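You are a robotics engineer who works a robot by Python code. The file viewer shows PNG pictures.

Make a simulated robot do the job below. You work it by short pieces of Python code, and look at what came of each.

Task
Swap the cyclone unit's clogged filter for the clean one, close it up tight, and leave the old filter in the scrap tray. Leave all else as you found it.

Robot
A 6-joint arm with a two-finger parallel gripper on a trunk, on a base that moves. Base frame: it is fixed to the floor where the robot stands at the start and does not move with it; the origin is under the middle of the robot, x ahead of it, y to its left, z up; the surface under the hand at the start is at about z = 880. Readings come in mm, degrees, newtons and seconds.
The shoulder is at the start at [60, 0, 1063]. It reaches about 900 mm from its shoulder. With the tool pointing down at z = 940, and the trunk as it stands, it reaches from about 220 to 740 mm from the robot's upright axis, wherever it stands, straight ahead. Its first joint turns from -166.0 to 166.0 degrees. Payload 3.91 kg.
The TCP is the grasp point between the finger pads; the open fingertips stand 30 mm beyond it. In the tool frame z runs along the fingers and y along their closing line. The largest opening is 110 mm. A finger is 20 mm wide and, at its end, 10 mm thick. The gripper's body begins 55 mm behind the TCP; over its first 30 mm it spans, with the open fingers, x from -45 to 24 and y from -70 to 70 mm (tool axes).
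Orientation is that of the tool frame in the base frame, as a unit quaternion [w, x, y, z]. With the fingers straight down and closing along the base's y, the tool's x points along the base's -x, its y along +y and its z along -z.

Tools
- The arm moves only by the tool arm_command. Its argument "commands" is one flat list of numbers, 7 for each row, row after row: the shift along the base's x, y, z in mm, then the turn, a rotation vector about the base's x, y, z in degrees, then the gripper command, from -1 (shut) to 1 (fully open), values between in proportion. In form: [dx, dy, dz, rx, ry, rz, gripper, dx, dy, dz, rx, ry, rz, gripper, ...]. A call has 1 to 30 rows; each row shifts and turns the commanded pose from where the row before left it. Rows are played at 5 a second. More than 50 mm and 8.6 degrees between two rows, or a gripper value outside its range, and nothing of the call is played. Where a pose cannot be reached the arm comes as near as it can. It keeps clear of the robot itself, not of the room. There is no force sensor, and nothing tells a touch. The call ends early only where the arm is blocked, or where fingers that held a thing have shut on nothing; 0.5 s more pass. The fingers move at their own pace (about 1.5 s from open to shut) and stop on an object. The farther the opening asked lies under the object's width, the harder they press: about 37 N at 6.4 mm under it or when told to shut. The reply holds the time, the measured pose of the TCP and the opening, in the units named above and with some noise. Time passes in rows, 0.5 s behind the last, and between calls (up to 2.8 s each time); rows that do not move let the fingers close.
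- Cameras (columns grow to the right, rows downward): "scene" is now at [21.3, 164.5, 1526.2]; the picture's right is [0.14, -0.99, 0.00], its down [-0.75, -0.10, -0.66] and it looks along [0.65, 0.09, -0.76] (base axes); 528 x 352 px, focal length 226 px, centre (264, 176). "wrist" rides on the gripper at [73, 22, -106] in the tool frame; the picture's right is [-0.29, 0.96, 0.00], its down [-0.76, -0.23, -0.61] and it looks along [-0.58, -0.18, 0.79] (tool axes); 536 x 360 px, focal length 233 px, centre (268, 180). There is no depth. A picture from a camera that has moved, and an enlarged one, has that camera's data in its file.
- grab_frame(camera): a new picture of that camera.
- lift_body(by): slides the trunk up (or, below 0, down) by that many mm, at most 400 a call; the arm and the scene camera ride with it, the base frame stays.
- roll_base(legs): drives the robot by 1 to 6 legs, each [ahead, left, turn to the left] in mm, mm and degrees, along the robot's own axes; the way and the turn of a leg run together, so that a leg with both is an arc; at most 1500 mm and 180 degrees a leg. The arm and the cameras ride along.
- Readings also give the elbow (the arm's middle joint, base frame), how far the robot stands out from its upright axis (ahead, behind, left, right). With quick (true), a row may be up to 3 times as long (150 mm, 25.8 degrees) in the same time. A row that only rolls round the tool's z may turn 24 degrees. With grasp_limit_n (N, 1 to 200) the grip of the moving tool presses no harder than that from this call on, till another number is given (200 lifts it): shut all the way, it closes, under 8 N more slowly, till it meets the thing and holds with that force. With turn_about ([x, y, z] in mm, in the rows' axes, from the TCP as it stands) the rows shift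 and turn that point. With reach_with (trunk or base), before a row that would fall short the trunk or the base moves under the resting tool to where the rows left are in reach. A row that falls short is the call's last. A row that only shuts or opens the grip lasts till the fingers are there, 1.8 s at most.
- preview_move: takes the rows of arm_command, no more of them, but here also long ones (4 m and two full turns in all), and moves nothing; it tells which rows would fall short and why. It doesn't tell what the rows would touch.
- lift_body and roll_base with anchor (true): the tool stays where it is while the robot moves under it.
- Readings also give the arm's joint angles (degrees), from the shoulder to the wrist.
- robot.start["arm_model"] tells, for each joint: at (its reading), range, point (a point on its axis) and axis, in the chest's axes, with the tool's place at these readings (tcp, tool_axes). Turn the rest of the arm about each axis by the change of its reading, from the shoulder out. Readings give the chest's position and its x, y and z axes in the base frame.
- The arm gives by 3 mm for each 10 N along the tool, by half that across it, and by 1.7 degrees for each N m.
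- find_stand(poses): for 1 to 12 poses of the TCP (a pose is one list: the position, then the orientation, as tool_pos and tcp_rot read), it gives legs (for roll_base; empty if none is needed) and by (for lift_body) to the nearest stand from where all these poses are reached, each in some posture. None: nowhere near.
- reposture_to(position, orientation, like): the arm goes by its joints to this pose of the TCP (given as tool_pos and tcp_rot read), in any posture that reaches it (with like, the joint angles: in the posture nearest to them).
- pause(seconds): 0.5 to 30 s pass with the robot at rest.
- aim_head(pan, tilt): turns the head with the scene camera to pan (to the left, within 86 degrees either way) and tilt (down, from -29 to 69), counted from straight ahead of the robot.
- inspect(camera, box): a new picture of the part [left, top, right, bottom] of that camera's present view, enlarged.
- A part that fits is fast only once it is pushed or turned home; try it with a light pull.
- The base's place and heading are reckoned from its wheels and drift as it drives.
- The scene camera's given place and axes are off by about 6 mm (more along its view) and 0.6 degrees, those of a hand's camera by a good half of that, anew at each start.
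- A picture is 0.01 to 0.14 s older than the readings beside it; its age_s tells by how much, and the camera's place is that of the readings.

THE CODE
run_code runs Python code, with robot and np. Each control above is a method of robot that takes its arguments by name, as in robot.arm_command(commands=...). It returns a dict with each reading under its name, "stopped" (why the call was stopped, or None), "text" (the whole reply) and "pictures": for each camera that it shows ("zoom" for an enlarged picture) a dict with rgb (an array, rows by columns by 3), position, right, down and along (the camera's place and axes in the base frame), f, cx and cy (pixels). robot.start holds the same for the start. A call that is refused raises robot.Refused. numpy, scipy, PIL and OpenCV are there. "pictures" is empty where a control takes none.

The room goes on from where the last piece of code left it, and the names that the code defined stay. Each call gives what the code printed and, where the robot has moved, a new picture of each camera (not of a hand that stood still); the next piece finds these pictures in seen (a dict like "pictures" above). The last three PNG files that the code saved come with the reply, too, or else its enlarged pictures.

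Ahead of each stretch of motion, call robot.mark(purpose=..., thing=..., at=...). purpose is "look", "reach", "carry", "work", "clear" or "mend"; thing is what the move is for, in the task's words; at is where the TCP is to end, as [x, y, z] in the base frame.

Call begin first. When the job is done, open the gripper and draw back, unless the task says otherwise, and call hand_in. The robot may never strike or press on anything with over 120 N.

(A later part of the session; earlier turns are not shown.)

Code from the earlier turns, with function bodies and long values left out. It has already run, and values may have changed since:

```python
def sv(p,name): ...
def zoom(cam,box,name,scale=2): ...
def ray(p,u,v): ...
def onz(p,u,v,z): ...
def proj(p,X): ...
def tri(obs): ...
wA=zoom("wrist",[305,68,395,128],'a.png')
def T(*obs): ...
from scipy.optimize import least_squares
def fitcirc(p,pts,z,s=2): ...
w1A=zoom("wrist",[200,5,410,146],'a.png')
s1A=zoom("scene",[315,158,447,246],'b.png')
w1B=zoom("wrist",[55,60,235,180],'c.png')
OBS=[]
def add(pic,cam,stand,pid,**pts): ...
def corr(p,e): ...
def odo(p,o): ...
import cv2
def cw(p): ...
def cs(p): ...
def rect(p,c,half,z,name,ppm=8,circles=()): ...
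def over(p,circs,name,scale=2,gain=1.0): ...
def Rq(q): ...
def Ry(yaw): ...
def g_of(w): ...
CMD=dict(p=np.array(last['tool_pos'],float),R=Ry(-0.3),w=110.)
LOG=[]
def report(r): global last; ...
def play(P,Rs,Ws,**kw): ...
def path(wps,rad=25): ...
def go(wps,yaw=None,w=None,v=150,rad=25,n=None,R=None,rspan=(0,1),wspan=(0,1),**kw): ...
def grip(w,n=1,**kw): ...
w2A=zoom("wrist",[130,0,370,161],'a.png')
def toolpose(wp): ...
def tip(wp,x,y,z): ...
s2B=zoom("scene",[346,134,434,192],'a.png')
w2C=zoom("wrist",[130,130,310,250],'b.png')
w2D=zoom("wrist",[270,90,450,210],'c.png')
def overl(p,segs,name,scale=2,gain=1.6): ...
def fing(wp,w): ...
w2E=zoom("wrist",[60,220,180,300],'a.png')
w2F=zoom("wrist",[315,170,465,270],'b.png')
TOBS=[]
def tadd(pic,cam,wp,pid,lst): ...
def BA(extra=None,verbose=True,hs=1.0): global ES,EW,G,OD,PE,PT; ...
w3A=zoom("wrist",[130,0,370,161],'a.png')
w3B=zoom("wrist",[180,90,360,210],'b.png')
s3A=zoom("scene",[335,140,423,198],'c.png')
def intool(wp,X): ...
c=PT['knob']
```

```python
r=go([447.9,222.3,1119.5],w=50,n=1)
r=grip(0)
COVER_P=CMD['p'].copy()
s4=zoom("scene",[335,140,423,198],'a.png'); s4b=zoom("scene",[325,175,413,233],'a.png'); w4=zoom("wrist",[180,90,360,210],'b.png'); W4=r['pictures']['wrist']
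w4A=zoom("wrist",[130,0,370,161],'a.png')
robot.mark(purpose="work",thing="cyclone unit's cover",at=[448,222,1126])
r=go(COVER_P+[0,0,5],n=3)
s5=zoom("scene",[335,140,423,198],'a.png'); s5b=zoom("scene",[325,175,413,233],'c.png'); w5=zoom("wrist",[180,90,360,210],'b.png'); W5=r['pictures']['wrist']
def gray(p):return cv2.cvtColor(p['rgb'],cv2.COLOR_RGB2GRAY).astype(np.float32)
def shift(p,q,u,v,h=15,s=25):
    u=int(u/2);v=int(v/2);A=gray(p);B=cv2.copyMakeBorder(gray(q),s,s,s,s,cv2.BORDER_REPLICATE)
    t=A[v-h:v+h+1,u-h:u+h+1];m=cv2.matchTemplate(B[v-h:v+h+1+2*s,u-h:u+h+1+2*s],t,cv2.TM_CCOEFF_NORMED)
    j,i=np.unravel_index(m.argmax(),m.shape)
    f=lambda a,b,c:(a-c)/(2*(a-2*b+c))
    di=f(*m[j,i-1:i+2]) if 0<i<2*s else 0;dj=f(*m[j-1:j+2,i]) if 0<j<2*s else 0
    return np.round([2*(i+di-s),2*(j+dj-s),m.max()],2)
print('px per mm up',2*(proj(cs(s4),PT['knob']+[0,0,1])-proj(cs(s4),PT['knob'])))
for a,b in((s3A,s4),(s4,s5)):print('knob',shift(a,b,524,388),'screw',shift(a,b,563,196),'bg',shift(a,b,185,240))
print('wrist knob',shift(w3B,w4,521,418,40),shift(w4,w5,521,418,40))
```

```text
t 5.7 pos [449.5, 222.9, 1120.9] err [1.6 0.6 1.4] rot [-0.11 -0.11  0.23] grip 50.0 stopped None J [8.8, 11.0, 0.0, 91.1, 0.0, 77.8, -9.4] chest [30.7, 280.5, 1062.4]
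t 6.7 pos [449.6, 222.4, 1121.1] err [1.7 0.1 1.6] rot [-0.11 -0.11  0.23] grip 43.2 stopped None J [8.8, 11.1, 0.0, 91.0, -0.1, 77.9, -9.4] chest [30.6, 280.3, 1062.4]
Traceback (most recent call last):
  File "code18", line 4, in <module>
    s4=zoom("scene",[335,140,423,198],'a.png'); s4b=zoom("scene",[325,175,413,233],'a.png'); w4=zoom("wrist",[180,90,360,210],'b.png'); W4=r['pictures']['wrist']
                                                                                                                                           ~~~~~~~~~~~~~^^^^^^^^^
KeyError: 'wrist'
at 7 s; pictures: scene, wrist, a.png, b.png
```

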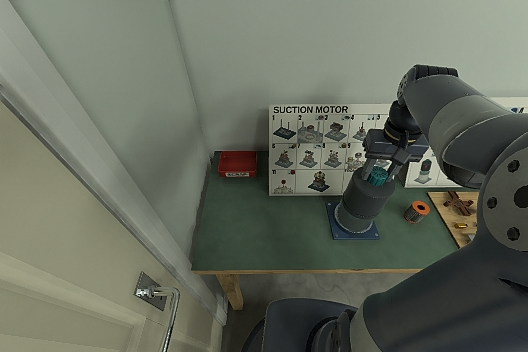

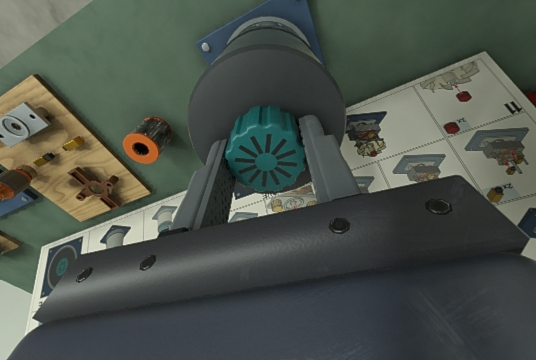

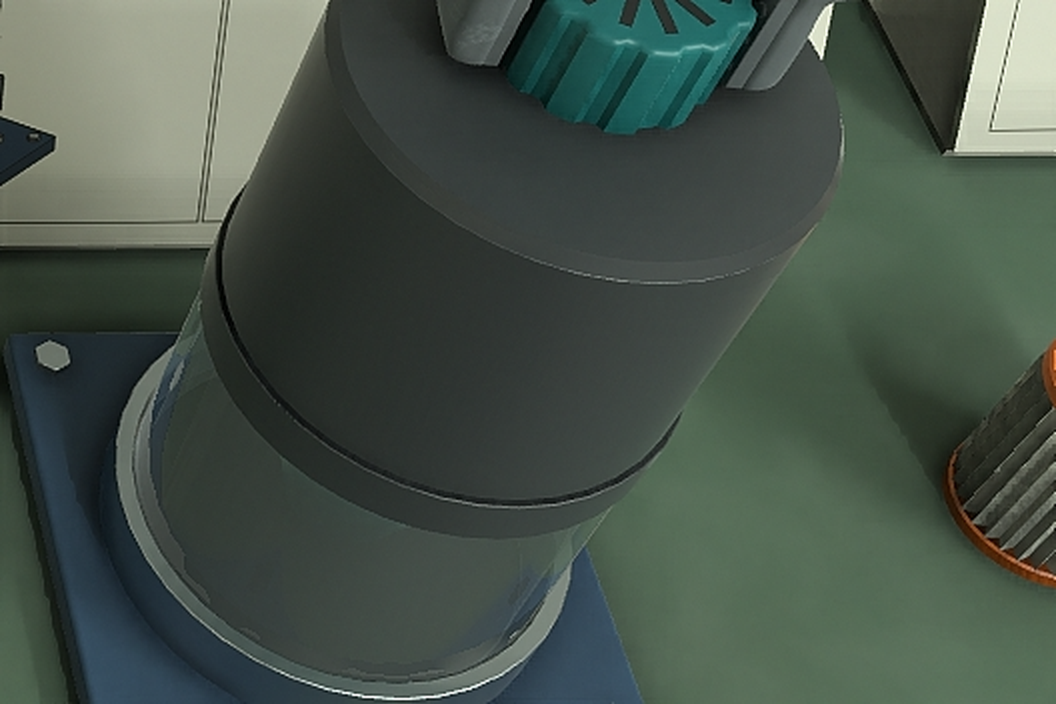

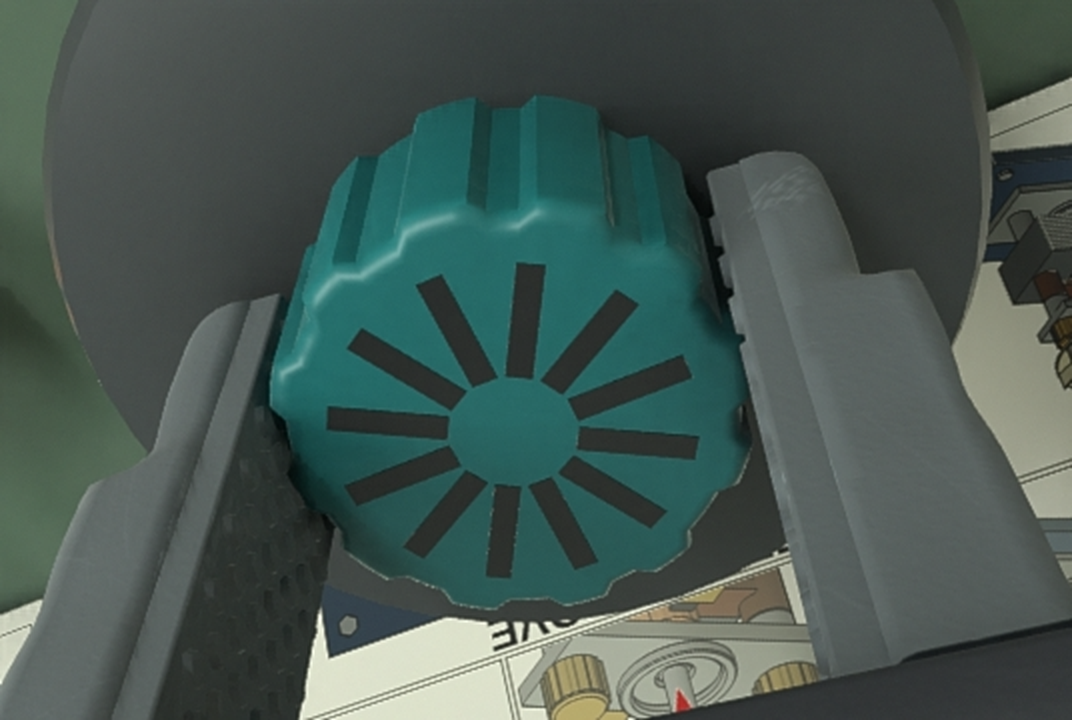

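```python
def gray(p):return cv2.cvtColor(p['rgb'],cv2.COLOR_RGB2GRAY).astype(np.float32)
def shift(p,q,u,v,h=15,s=25):
    u=int(u/2);v=int(v/2);A=gray(p);B=cv2.copyMakeBorder(gray(q),s,s,s,s,cv2.BORDER_REPLICATE)
    t=A[v-h:v+h+1,u-h:u+h+1];m=cv2.matchTemplate(B[v-h:v+h+1+2*s,u-h:u+h+1+2*s],t,cv2.TM_CCOEFF_NORMED)
    j,i=np.unravel_index(m.argmax(),m.shape)
    f=lambda a,b,c:(a-c)/(2*(a-2*b+c))
    di=f(*m[j,i-1:i+2]) if 0<i<2*s else 0;dj=f(*m[j-1:j+2,i]) if 0<j<2*s else 0
    return np.round([2*(i+di-s),2*(j+dj-s),m.max()],2)
W4=seen['wrist'];S4=seen['scene']
w4A=zoom("wrist",[130,0,370,161],'a.png')
print(toolpose(w4)[0],toolpose(w4A)[0],toolpose(W4)[0])
robot.mark(purpose="work",thing="cyclone unit's cover",at=[448,222,1126])
r=go(COVER_P+[0,0,5],n=3)
s5=zoom("scene",[335,140,423,198],'a.png'); w5=zoom("wrist",[180,90,360,210],'b.png'); s5b=zoom("scene",[325,175,413,233],'c.png')
print('px per mm up',2*(proj(cs(s4),PT['knob']+[0,0,1])-proj(cs(s4),PT['knob'])))
for a,b in((s3A,s4),(s4,s5)):print('knob',shift(a,b,524,388),'screw',shift(a,b,563,196),'bg',shift(a,b,185,240))
print('wrist knob',shift(w3B,w4,521,418,40),shift(w4,w5,521,418,40))
```

```text
[ 448.69806155  221.42757914 1122.35560808] [ 448.69806155  221.42757914 1122.35560808] [ 448.69806155  221.42757914 1122.35560808]
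t 7.5 pos [449.6, 222.4, 1121.2] err [ 1.7  0.1 -3.3] rot [-0.11 -0.11  0.23] grip 43.2 stopped None J [8.8, 10.9, 0.0, 91.1, -0.1, 78.0, -9.4] chest [31.5, 280.8, 1063.2]
px per mm up [ 1.89786354 -3.30759953]
knob [-1.07 -0.55  0.85] screw [-9.26  5.68  0.93] bg [-0.66 -0.22  0.85]
knob [2.05 1.35 0.9 ] screw [2.07 1.06 0.9 ] bg [ 1.23 -0.    0.85]
wrist knob [-7.79 14.43  0.98] [-0.02 -0.05  1.  ]
at 8 s; pictures: scene, wrist, a.png, b.png, c.png
```

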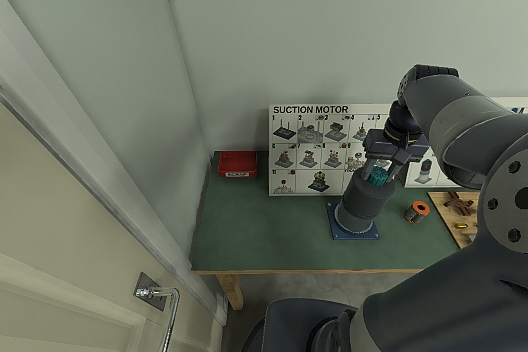

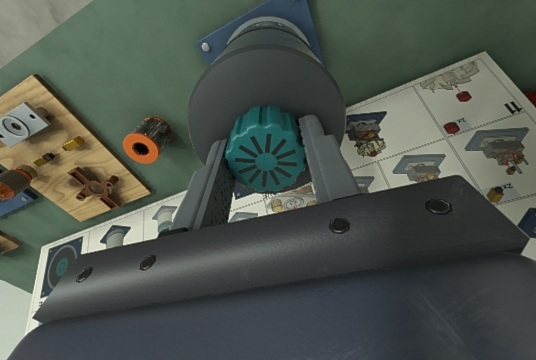

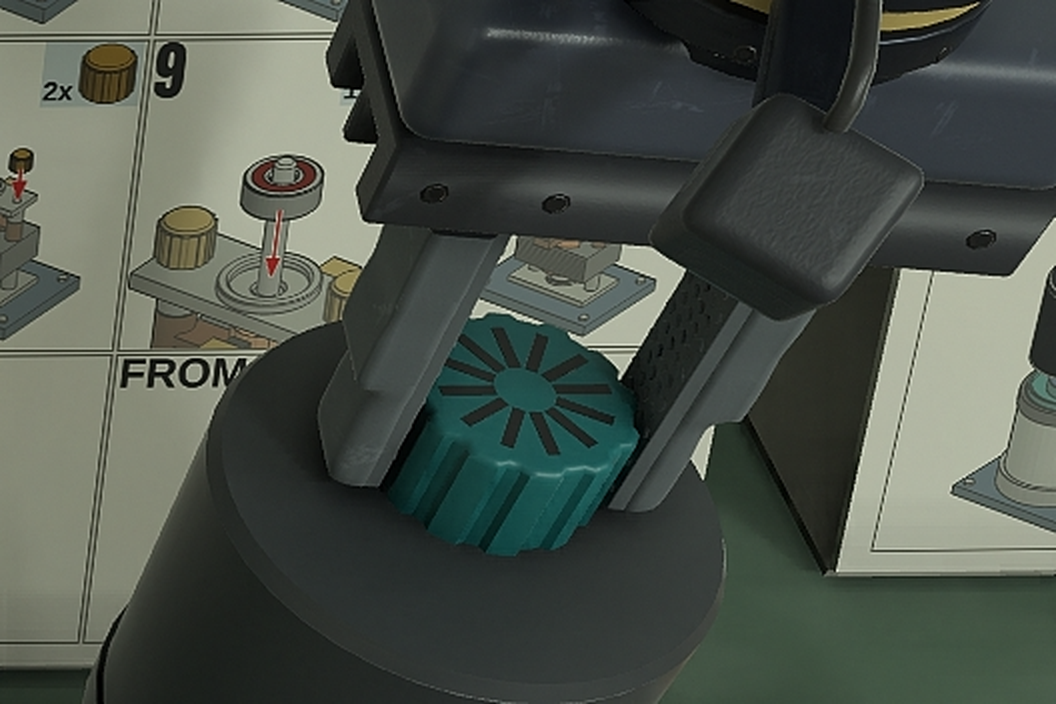

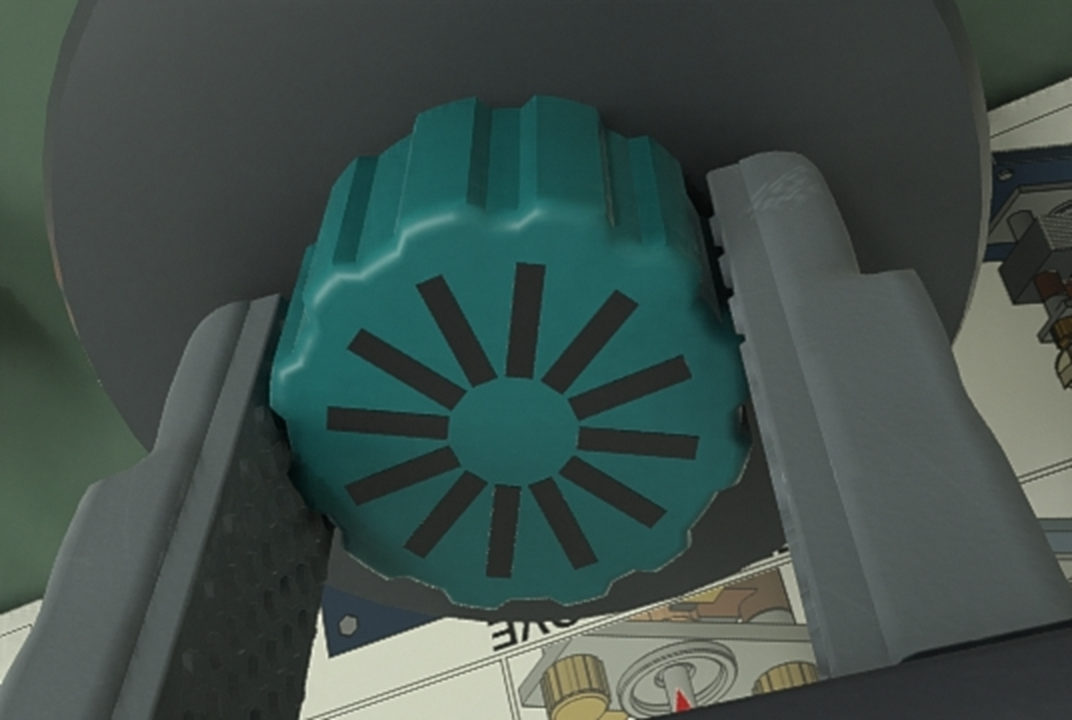

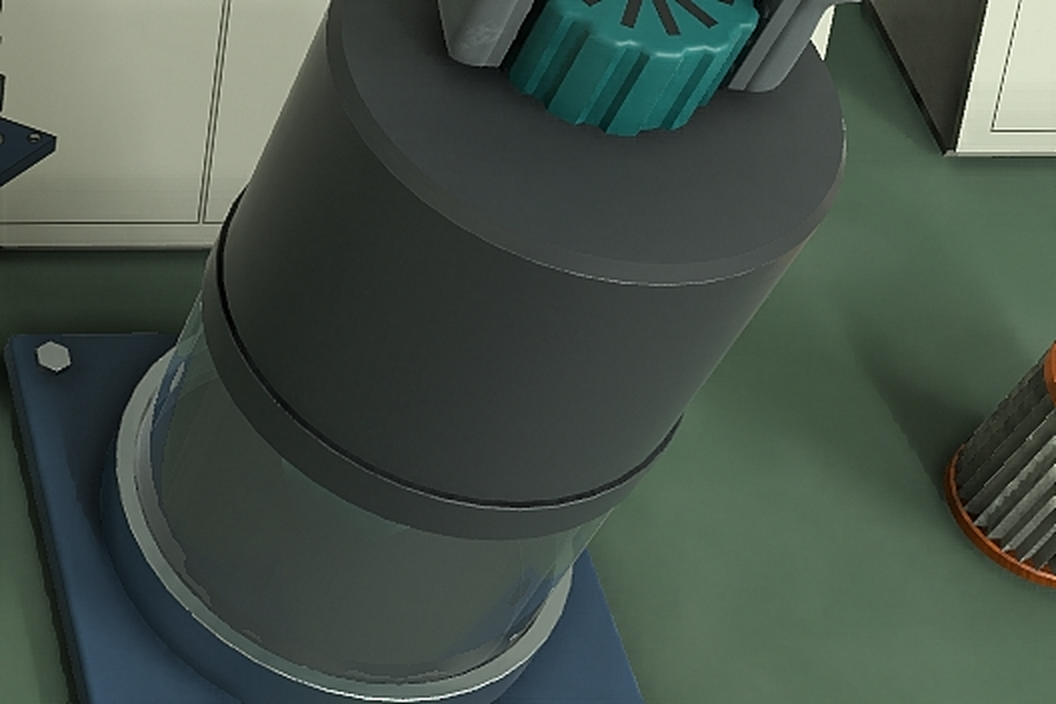

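```python
robot.mark(purpose="work",thing="cyclone unit's cover",at=[448,222,1122])
r=go(COVER_P+[0,0,1],yaw=6,n=3)
s6=zoom("scene",[335,140,423,198],'a.png'); w6=zoom("wrist",[180,90,360,210],'b.png'); s6b=zoom("scene",[325,175,413,233],'c.png')
print('wrist knob',shift(w4,w6,513,432,20),'spoke',shift(w4,w6,530,268,12),shift(w4,w6,500,575,12))
```

```text
t 8.5 pos [449.6, 222.4, 1121.2] err [1.7 0.1 0.7] rot [-0.11  0.    5.5 ] grip 43.2 stopped None J [8.8, 11.0, 0.0, 91.1, -0.1, 77.9, -14.5] chest [31.0, 281.0, 1063.5]
wrist knob [ 0.11 -0.53  0.84] spoke [0.   0.03 1.  ] [-0.02 -0.26  0.99]
at 9 s; pictures: scene, wrist, a.png, b.png, c.png
```

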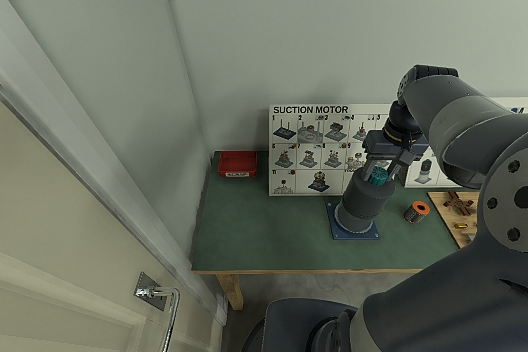

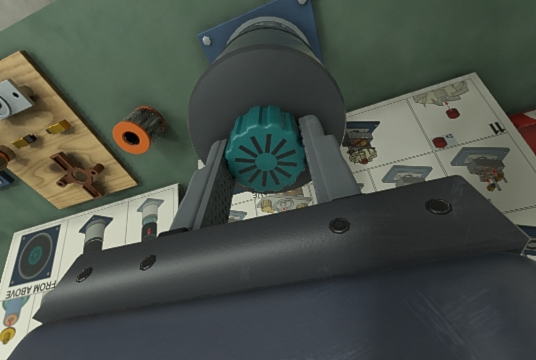

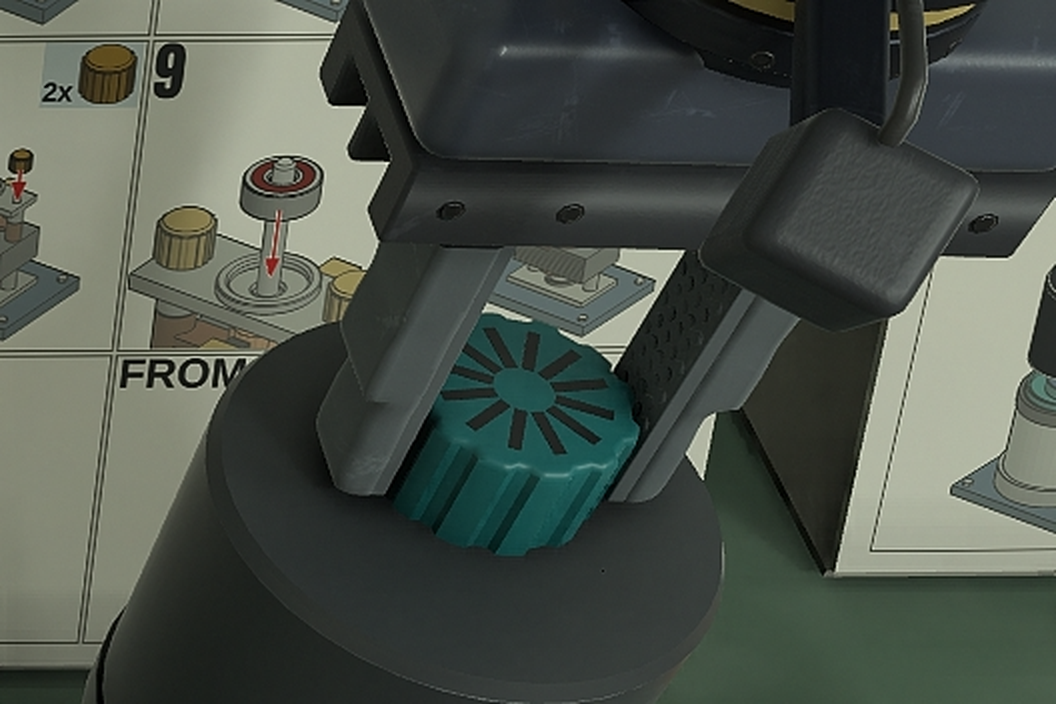

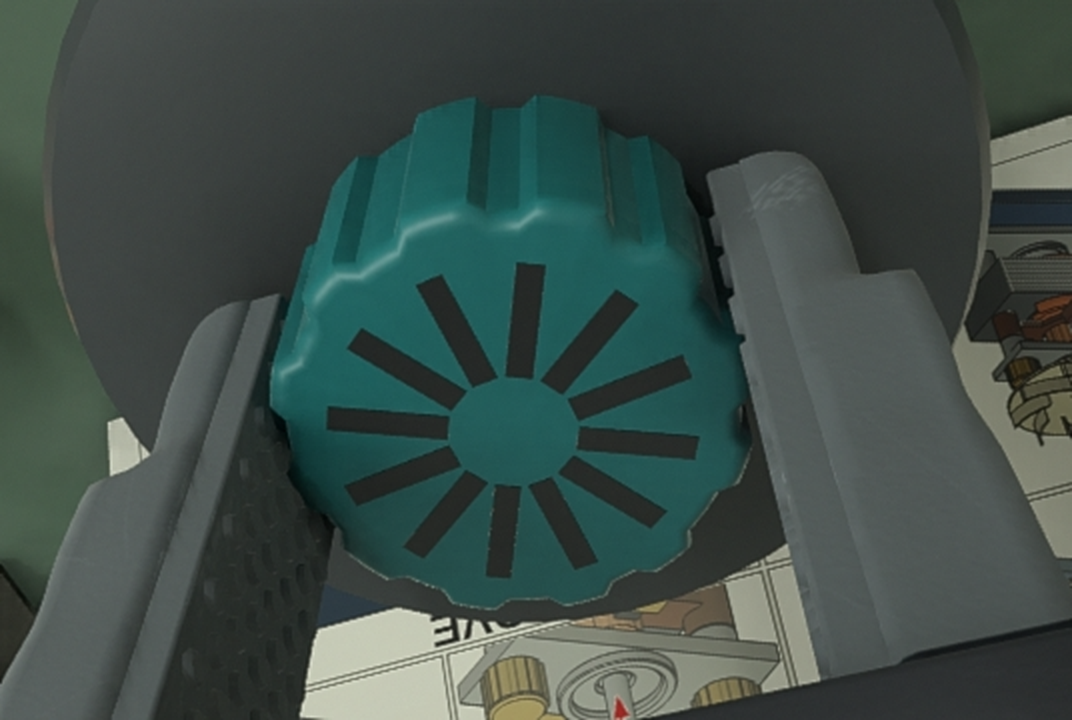

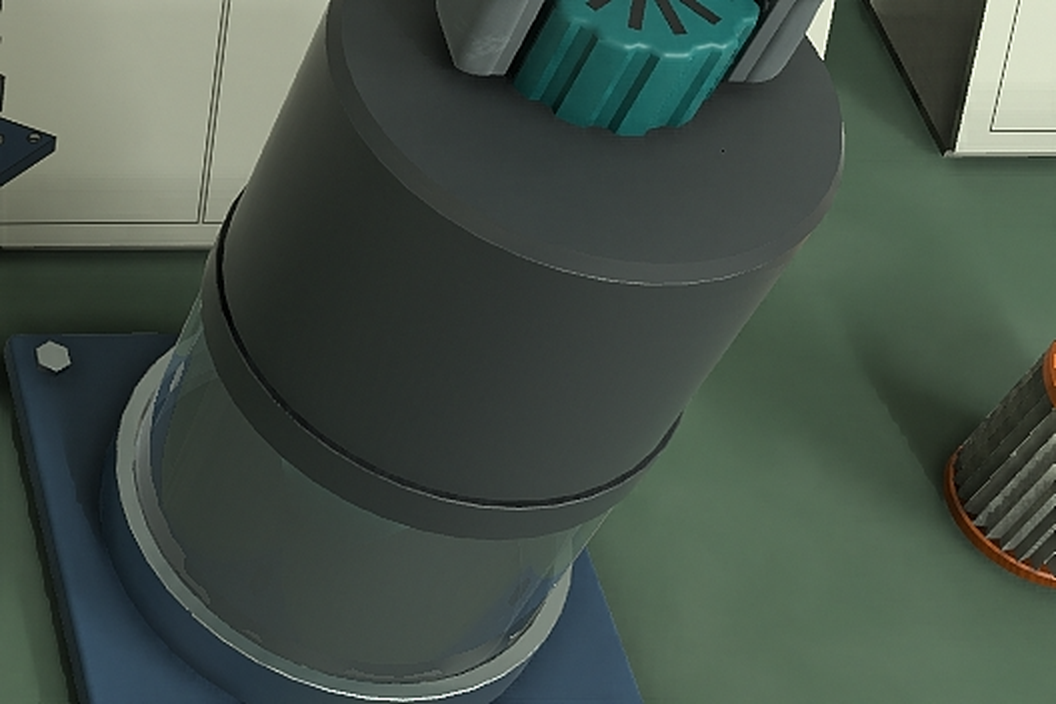

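```python
robot.mark(purpose="work",thing="cyclone unit's cover",at=[448,222,1124])
for yaw in (25,45,65,90):
    r=go(COVER_P+[0,0,3],yaw=yaw,n=3)
    w6=zoom("wrist",[180,90,360,210],'b.png')
    sl=shift(w4,w6,530,268,12);print(yaw,'slip',sl)
    if r['stopped'] or abs(sl[0])>3 or r['tool_pos'][2]>1122.8 or yaw+.23-LOG[-1][2][2]>2:break
s6=zoom("scene",[335,140,423,198],'a.png'); s6b=zoom("scene",[325,175,413,233],'c.png')
```

```text
t 9.7 pos [449.5, 222.6, 1121.4] err [ 1.6  0.3 -1.1] rot [-0.12  0.   24.96] grip 43.2 stopped None J [8.8, 10.9, 0.0, 91.1, -0.1, 77.9, -34.2] chest [31.3, 280.9, 1063.4]
25 slip [-0.01  0.18  1.  ]
t 10.7 pos [449.6, 222.5, 1121.9] err [ 1.7  0.2 -0.6] rot [-0.12  0.   44.92] grip 43.2 stopped None J [8.8, 10.9, 0.0, 91.1, -0.1, 77.9, -54.1] chest [31.2, 280.9, 1063.4]
45 slip [-0.05  0.14  1.  ]
t 11.9 pos [449.4, 222.5, 1122.2] err [ 1.5  0.2 -0.3] rot [-0.12  0.   65.09] grip 43.2 stopped None J [8.8, 10.9, 0.0, 91.1, 0.0, 77.9, -74.3] chest [31.2, 280.9, 1063.4]
65 slip [-0.06  0.08  1.  ]
t 12.9 pos [449.3, 222.5, 1122.4] err [ 1.4  0.2 -0.1] rot [ 0.   -0.13 90.  ] grip 43.2 stopped None J [8.8, 10.9, 0.0, 91.0, 0.0, 78.0, -99.1] chest [30.5, 281.3, 1063.1]
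90 slip [ 0.05 -0.06  1.  ]
at 13 s; pictures: scene, wrist, b.png, a.png, c.png
```

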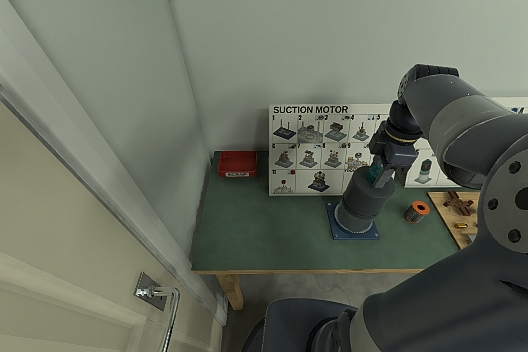

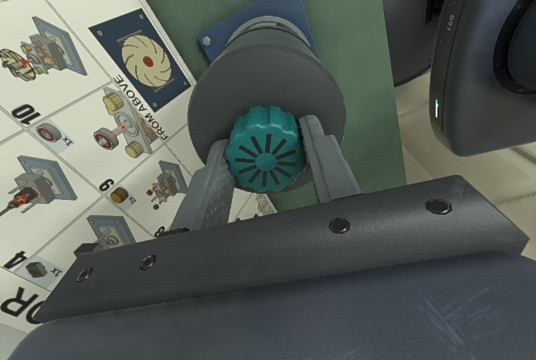

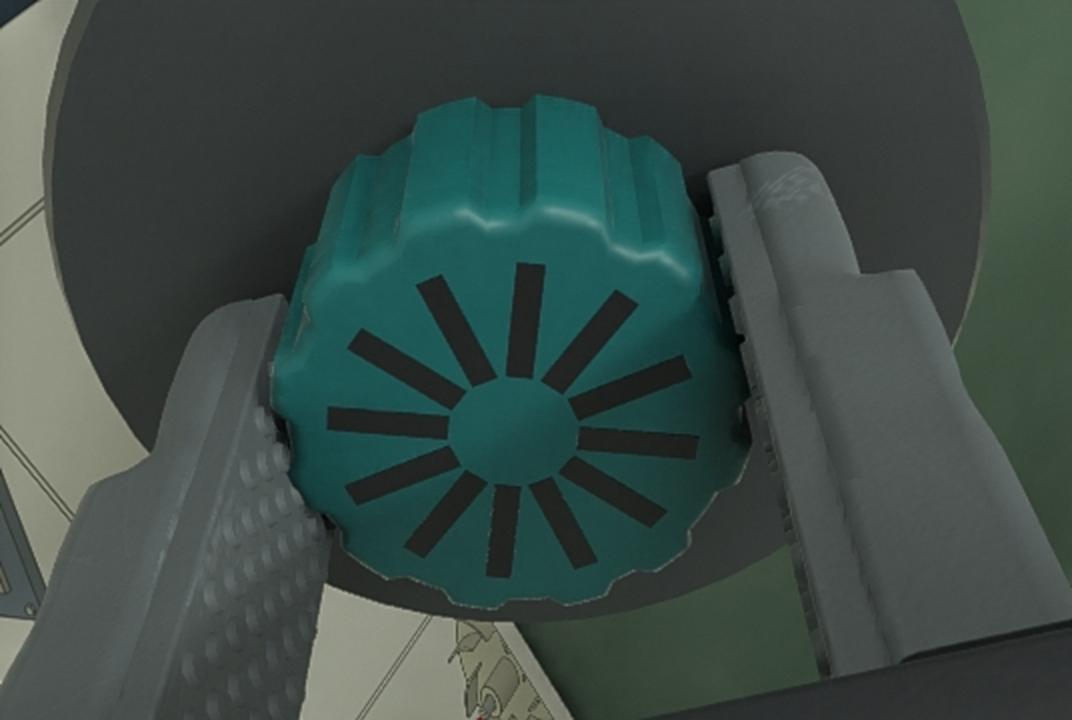

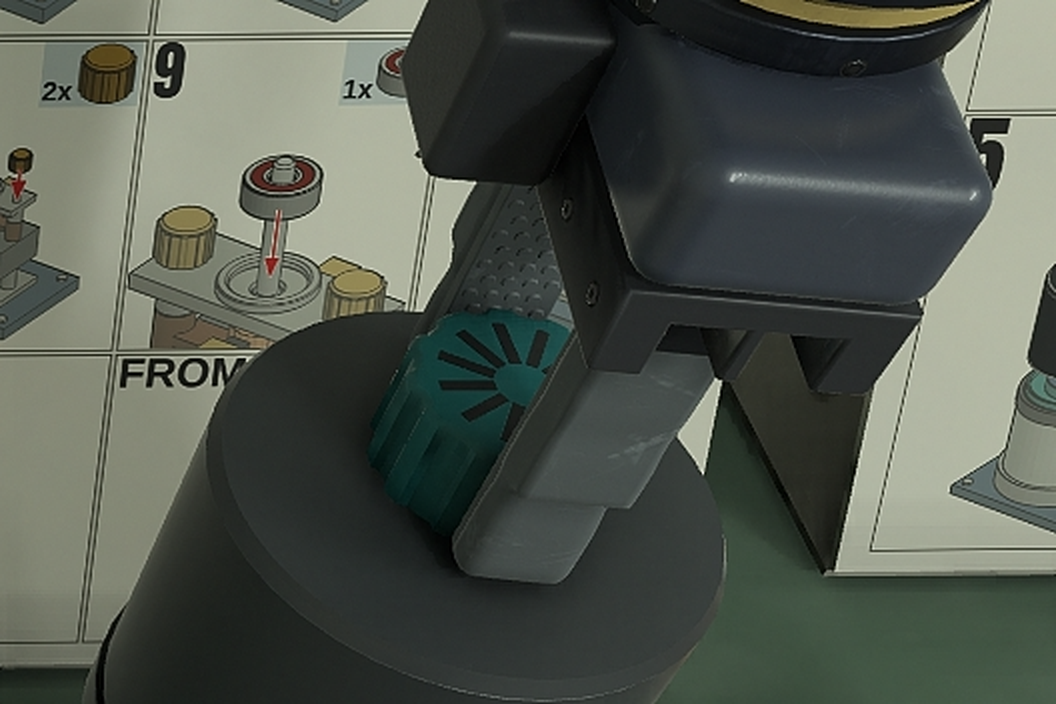

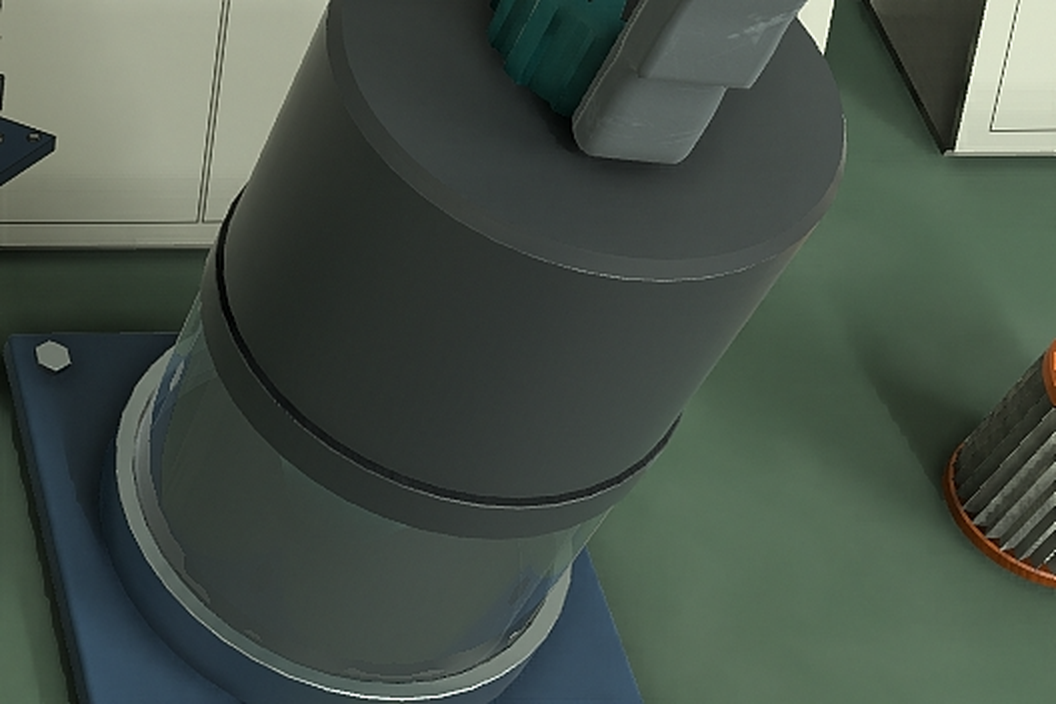

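```python
robot.mark(purpose="work",thing="cyclone unit's cover",at=[448,222,1125])
w7A=zoom("wrist",[130,0,370,161],'a.png')
for yaw in (125,158):
    r=go(COVER_P+[0,0,2.8+yaw/360*5],yaw=yaw,n=3)
    w6=zoom("wrist",[180,90,360,210],'b.png')
    sl=shift(w4,w6,530,268,12);print(yaw,'slip',sl)
    if r['stopped'] or abs(sl[0])>3 or r['tool_pos'][2]>1122.6+yaw/360*5 or yaw+.23-LOG[-1][2][2]>2:break
w8A=zoom("wrist",[130,0,370,161],'b.png'); s6b=zoom("scene",[325,175,413,233],'c.png')
```

```text
t 14.5 pos [449.2, 222.9, 1122.4] err [ 1.3  0.6 -1.6] rot [ -0.    -0.14 125.23] grip 43.2 stopped None J [8.9, 10.9, 0.0, 91.0, 0.0, 78.1, -134.3] chest [30.4, 281.3, 1063.1]
125 slip [0.19 0.11 0.97]
t 16.1 pos [449.1, 222.7, 1122.8] err [ 1.2  0.4 -1.7] rot [ -0.    -0.16 157.99] grip 43.2 stopped None J [8.9, 10.8, 0.0, 90.9, 0.1, 78.2, -167.3] chest [30.6, 281.3, 1063.0]
158 slip [ 0.21 -0.02  0.99]
at 16 s; pictures: scene, wrist, a.png, b.png, c.png
```

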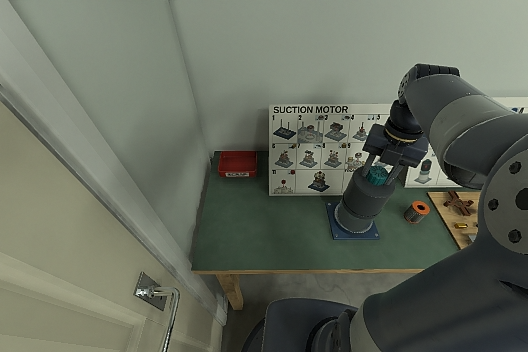

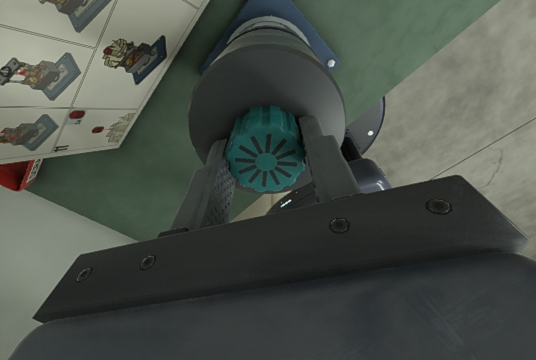

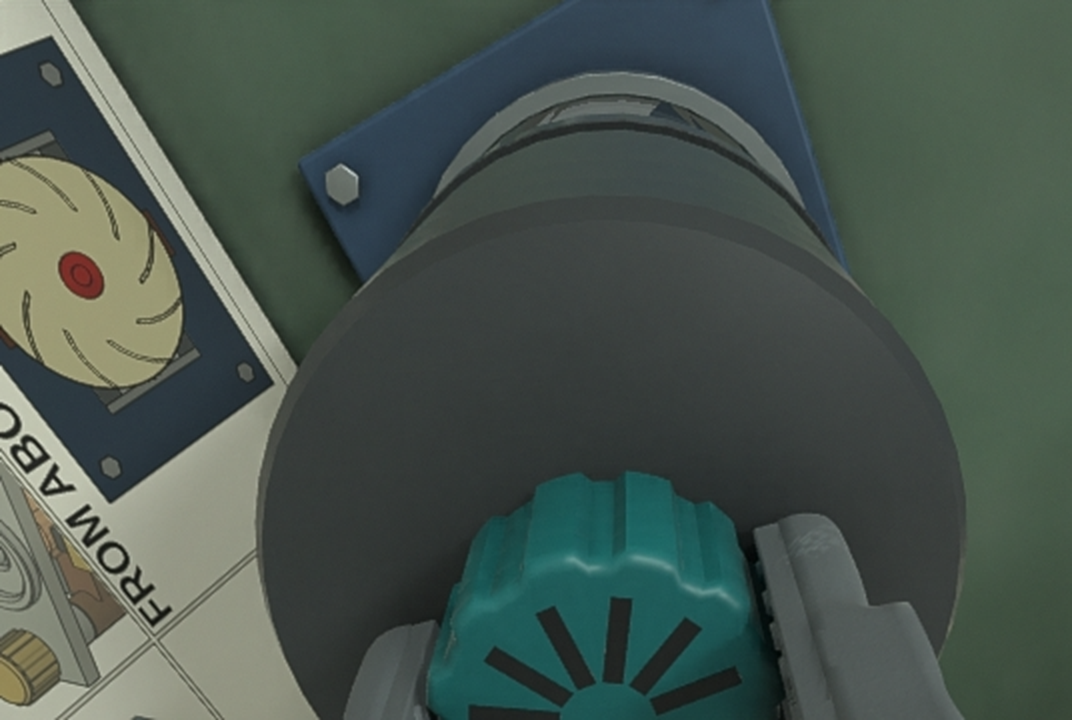

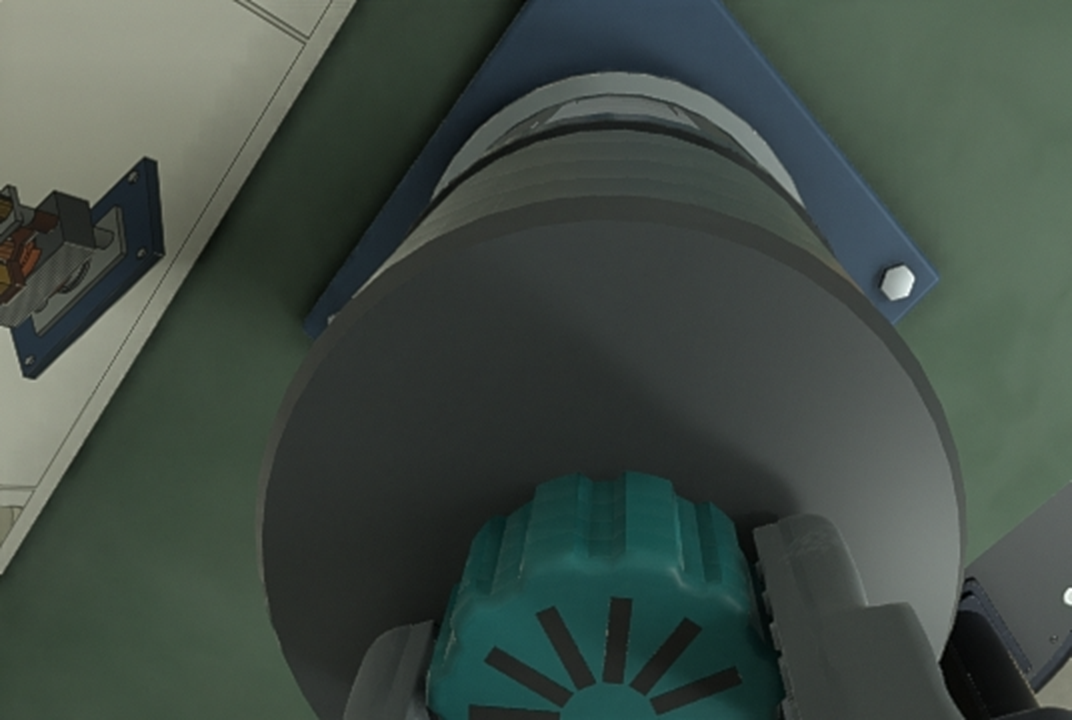

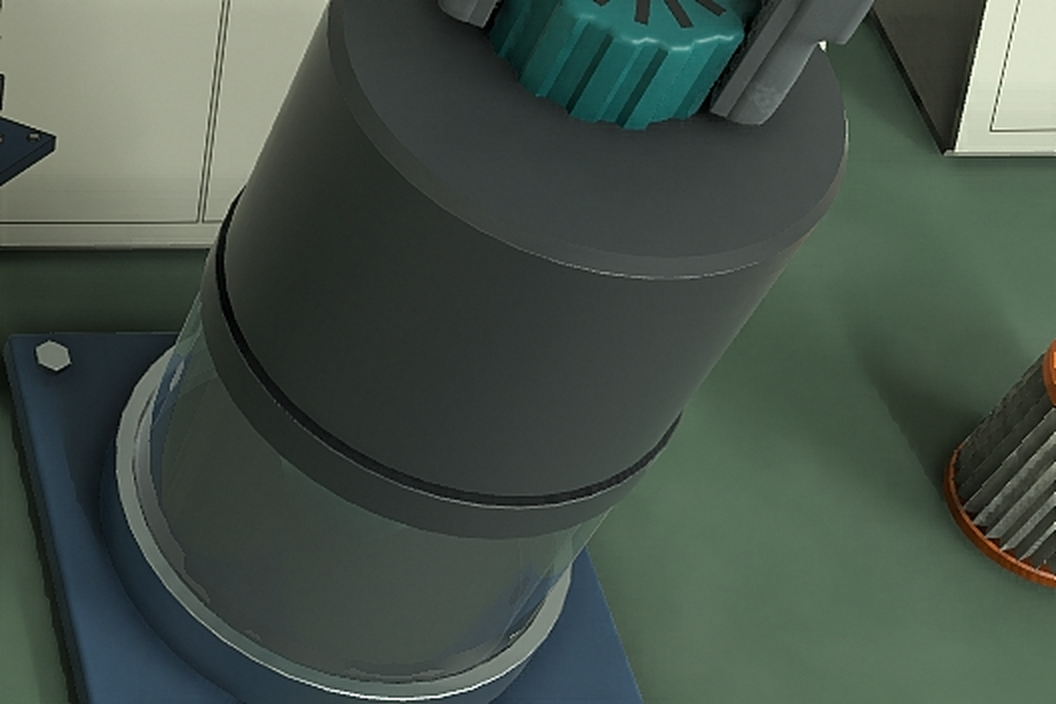

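```python
YAW=158.
def roll(y1,w=None,dz=0,step=23.5,**kw):
    global YAW
    d=y1-YAW;n=max(2,int(np.ceil(abs(d)/step+1)))
    wt=np.ones(n);wt[0]=wt[-1]=.5;f=np.cumsum(wt)/wt.sum()
    r=play([CMD['p']+[0,0,dz*x] for x in f],[Ry(YAW+d*x) for x in f],[CMD['w'] if w is None else w]*n,**kw)
    if not kw.get('preview'):YAW=y1
    return r
robot.mark(purpose="reach",thing="cyclone unit's cover",at=[448,222,1123])
r=play([COVER_P+[0,0,1.7]]*2,[CMD['R']]*2,[57,57])
r=roll(-176)
w6=zoom("wrist",[180,90,360,210],'b.png')
if not r['stopped']:
    r=grip(0)
    w9=zoom("wrist",[180,90,360,210],'a.png'); w9A=zoom("wrist",[130,0,370,161],'c.png')
```

```text
t 16.8 pos [449.7, 222.4, 1122.4] err [1.8 0.1 1.2] rot [ -0.    -0.16 158.1 ] grip 57.3 stopped None J [9.0, 11.0, 0.0, 90.9, 0.1, 78.1, -167.5] chest [30.5, 281.5, 1063.2]
t 20.5 pos [449.2, 222.6, 1121.8] err [1.3 0.3 0.6] rot [  -0.18    0.   -176.33] grip 57.3 stopped None J [8.8, 11.1, 0.0, 90.9, 0.0, 78.1, 167.2] chest [30.5, 281.5, 1063.1]
t 21.5 pos [448.8, 221.6, 1122.3] err [ 0.9 -0.7  1.1] rot [  -0.18   -0.18 -176.1 ] grip 43.6 stopped None J [8.8, 11.0, 0.0, 90.9, -0.1, 78.2, 167.0] chest [30.3, 281.3, 1063.1]
at 22 s; pictures: scene, wrist, b.png, a.png, c.png
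```

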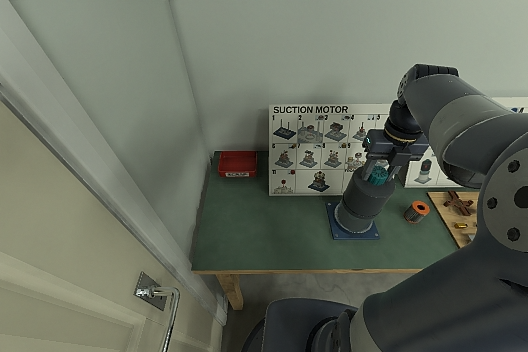

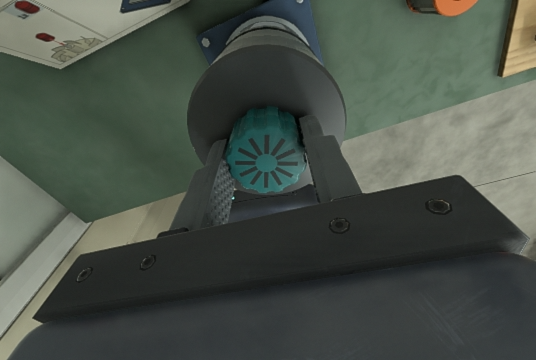

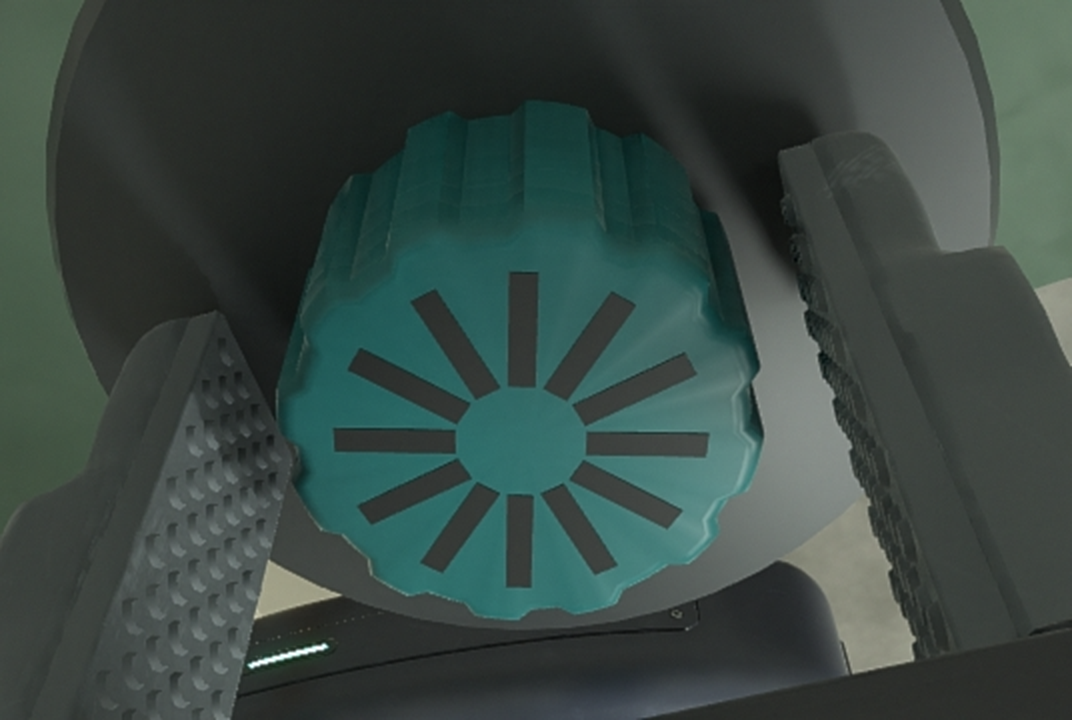

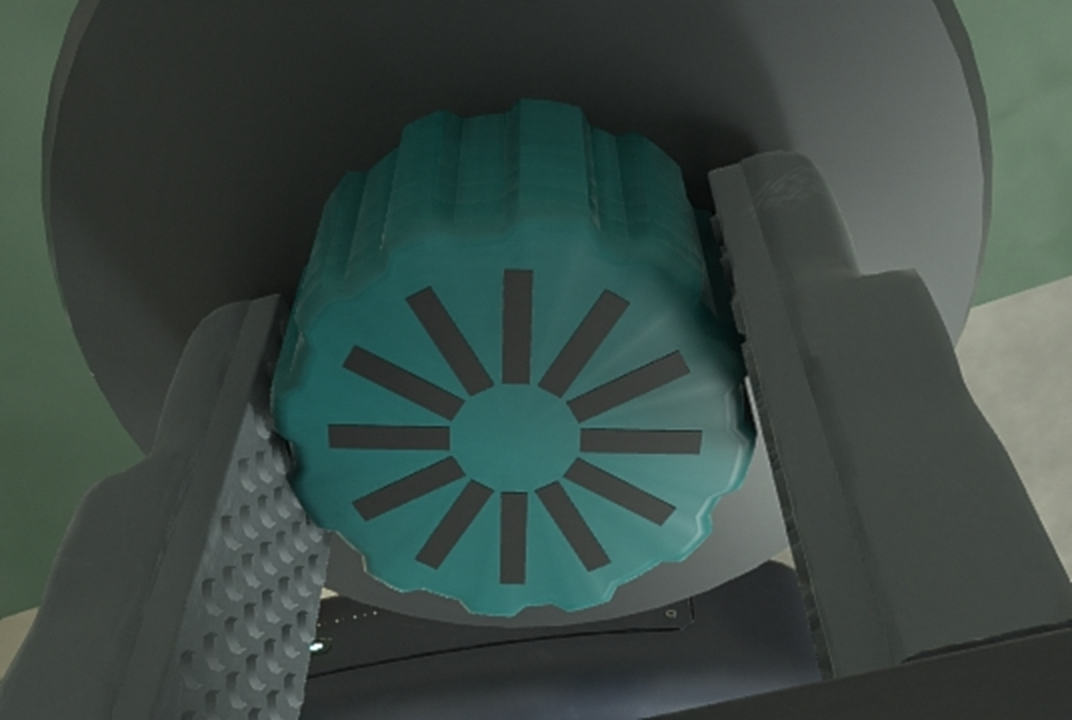

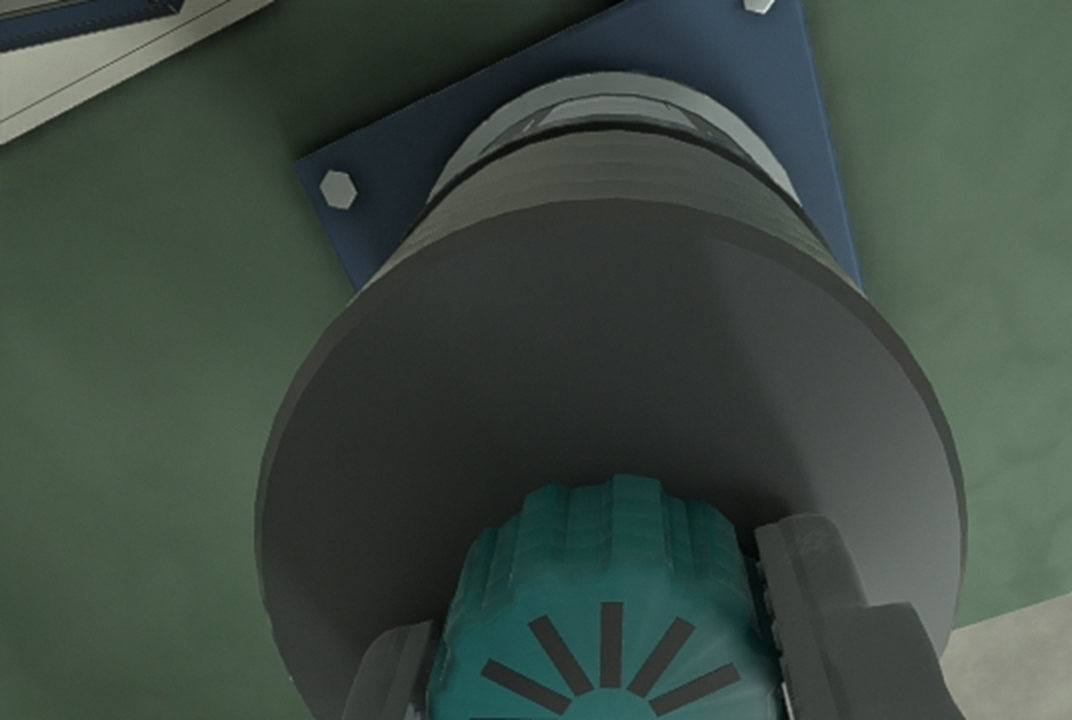

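```python
robot.mark(purpose="work",thing="cyclone unit's cover",at=[448,222,1129])
Z0=1122.3;first=True
for yaw in (-130,-70,-10,45,100,158):
    r=roll(yaw,dz=(yaw-YAW)/90+(3.5 if first else 0));first=False
    w6=zoom("wrist",[180,90,360,210],'b.png')
    sl=shift(w9,w6,518,272,12);ex=r['tool_pos'][2]-(Z0+(yaw+176)/90);print(yaw,'total',158+176+yaw,'slip',sl,'excess',round(ex,1))
    if r['stopped'] or abs(sl[0])>3 or ex>1.8:break
s6b=zoom("scene",[325,175,413,233],'c.png')
```

```text
Traceback (most recent call last):
  File "code24", line 4, in <module>
    r=roll(yaw,dz=(yaw-YAW)/90+(3.5 if first else 0));first=False
  File "code23", line 6, in roll
    r=play([CMD['p']+[0,0,dz*x] for x in f],[Ry(YAW+d*x) for x in f],[CMD['w'] if w is None else w]*n,**kw)
  File "code11", line 20, in play
    r=robot.arm_command(commands=rows,**kw)
Refused: row 2 steps farther than a row can; nothing moved
at 22 s; pictures: scene, wrist
```

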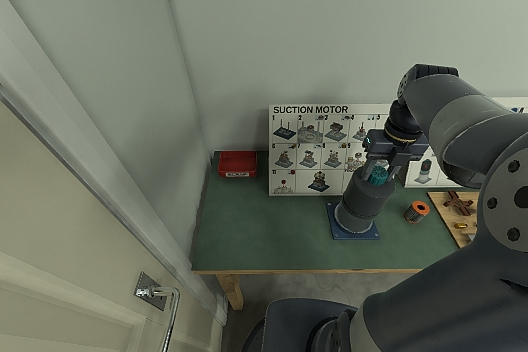

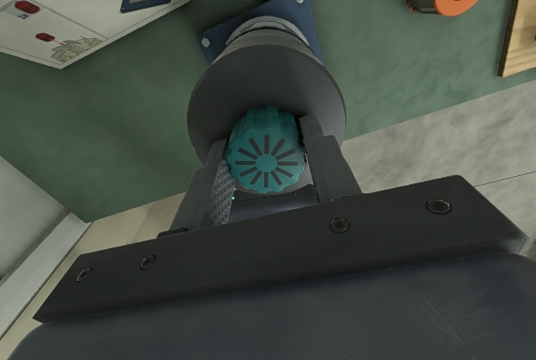

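```python
def roll(y1,w=None,dz=0,dz_end=0,step=23.5,**kw):
    global YAW
    d=y1-YAW;e=min(8.3,abs(d)/3);m=int(np.ceil((abs(d)-2*e)/step))
    a=np.cumsum([e]+[(abs(d)-2*e)/m]*m+[e])*np.sign(d);n=m+2
    r=play([CMD['p']+[0,0,dz+(dz_end if i==n-1 else 0)] for i in range(n)],[Ry(YAW+x) for x in a],[CMD['w'] if w is None else w]*n,**kw)
    if not kw.get('preview'):YAW=y1
    return r
robot.mark(purpose="work",thing="cyclone unit's cover",at=[448,222,1129])
Z0=1122.3;first=True
for yaw in (-130,-70,-10,45,100,158):
    r=roll(yaw,dz=(yaw-YAW)/90+(3.5 if first else 0));first=False
    w6=zoom("wrist",[180,90,360,210],'b.png')
    sl=shift(w9,w6,518,272,12);ex=r['tool_pos'][2]-(Z0+(yaw+176)/90);print(yaw,'total',158+176+yaw,'slip',sl,'excess',round(ex,1))
    if r['stopped'] or abs(sl[0])>3 or ex>1.8:break
s6b=zoom("scene",[325,175,413,233],'c.png')
```

```text
t 22.7 pos [448.3, 221.2, 1122.4] err [ 0.4 -1.1 -2.8] rot [   0.     -0.14 -130.1 ] grip 43.6 stopped None J [8.8, 10.8, 0.0, 91.0, -0.2, 78.2, 121.0] chest [30.9, 281.4, 1063.1]
-130 total 204 slip [ 0.11 -0.75  0.93] excess -0.4
t 23.8 pos [447.5, 221.4, 1123.5] err [-0.4 -0.9 -2.4] rot [  0.    -0.24 -69.89] grip 43.6 stopped None J [8.8, 10.7, 0.0, 91.0, -0.1, 78.1, 60.7] chest [31.0, 281.0, 1063.1]
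-70 total 264 slip [0.21 0.37 0.96] excess 0.0
t 24.9 pos [448.9, 221.4, 1123.5] err [ 1.  -0.9 -3. ] rot [ 0.11 -0.23 -9.87] grip 43.6 stopped None J [8.9, 10.7, 0.0, 90.9, 0.1, 78.2, 0.6] chest [30.9, 281.1, 1063.1]
-10 total 324 slip [0.02 0.67 0.97] excess -0.6
t 26.1 pos [449.1, 222.4, 1123.8] err [ 1.2  0.1 -3.4] rot [ 0.12 -0.24 45.18] grip 43.6 stopped None J [8.9, 10.7, 0.0, 90.7, 0.2, 78.5, -54.6] chest [30.9, 281.1, 1063.1]
45 total 379 slip [-0.1   0.78  0.97] excess -1.0
t 27.2 pos [449.2, 222.7, 1124.5] err [ 1.3  0.4 -3.3] rot [ 0.26 -0.   99.98] grip 43.6 stopped None J [9.0, 10.8, 0.0, 90.5, 0.1, 78.8, -109.4] chest [30.8, 281.4, 1063.1]
100 total 434 slip [0.01 0.67 0.98] excess -0.9
t 28.7 pos [448.0, 222.9, 1129.3] err [0.1 0.6 0.9] rot [  0.16   0.32 158.21] grip 43.3 stopped None J [8.6, 10.7, 0.0, 89.9, -0.3, 79.6, -167.0] chest [30.3, 281.4, 1063.1]
158 total 492 slip [ 28.24 -22.86   0.91] excess 3.3
at 29 s; pictures: scene, wrist, b.png, c.png
```

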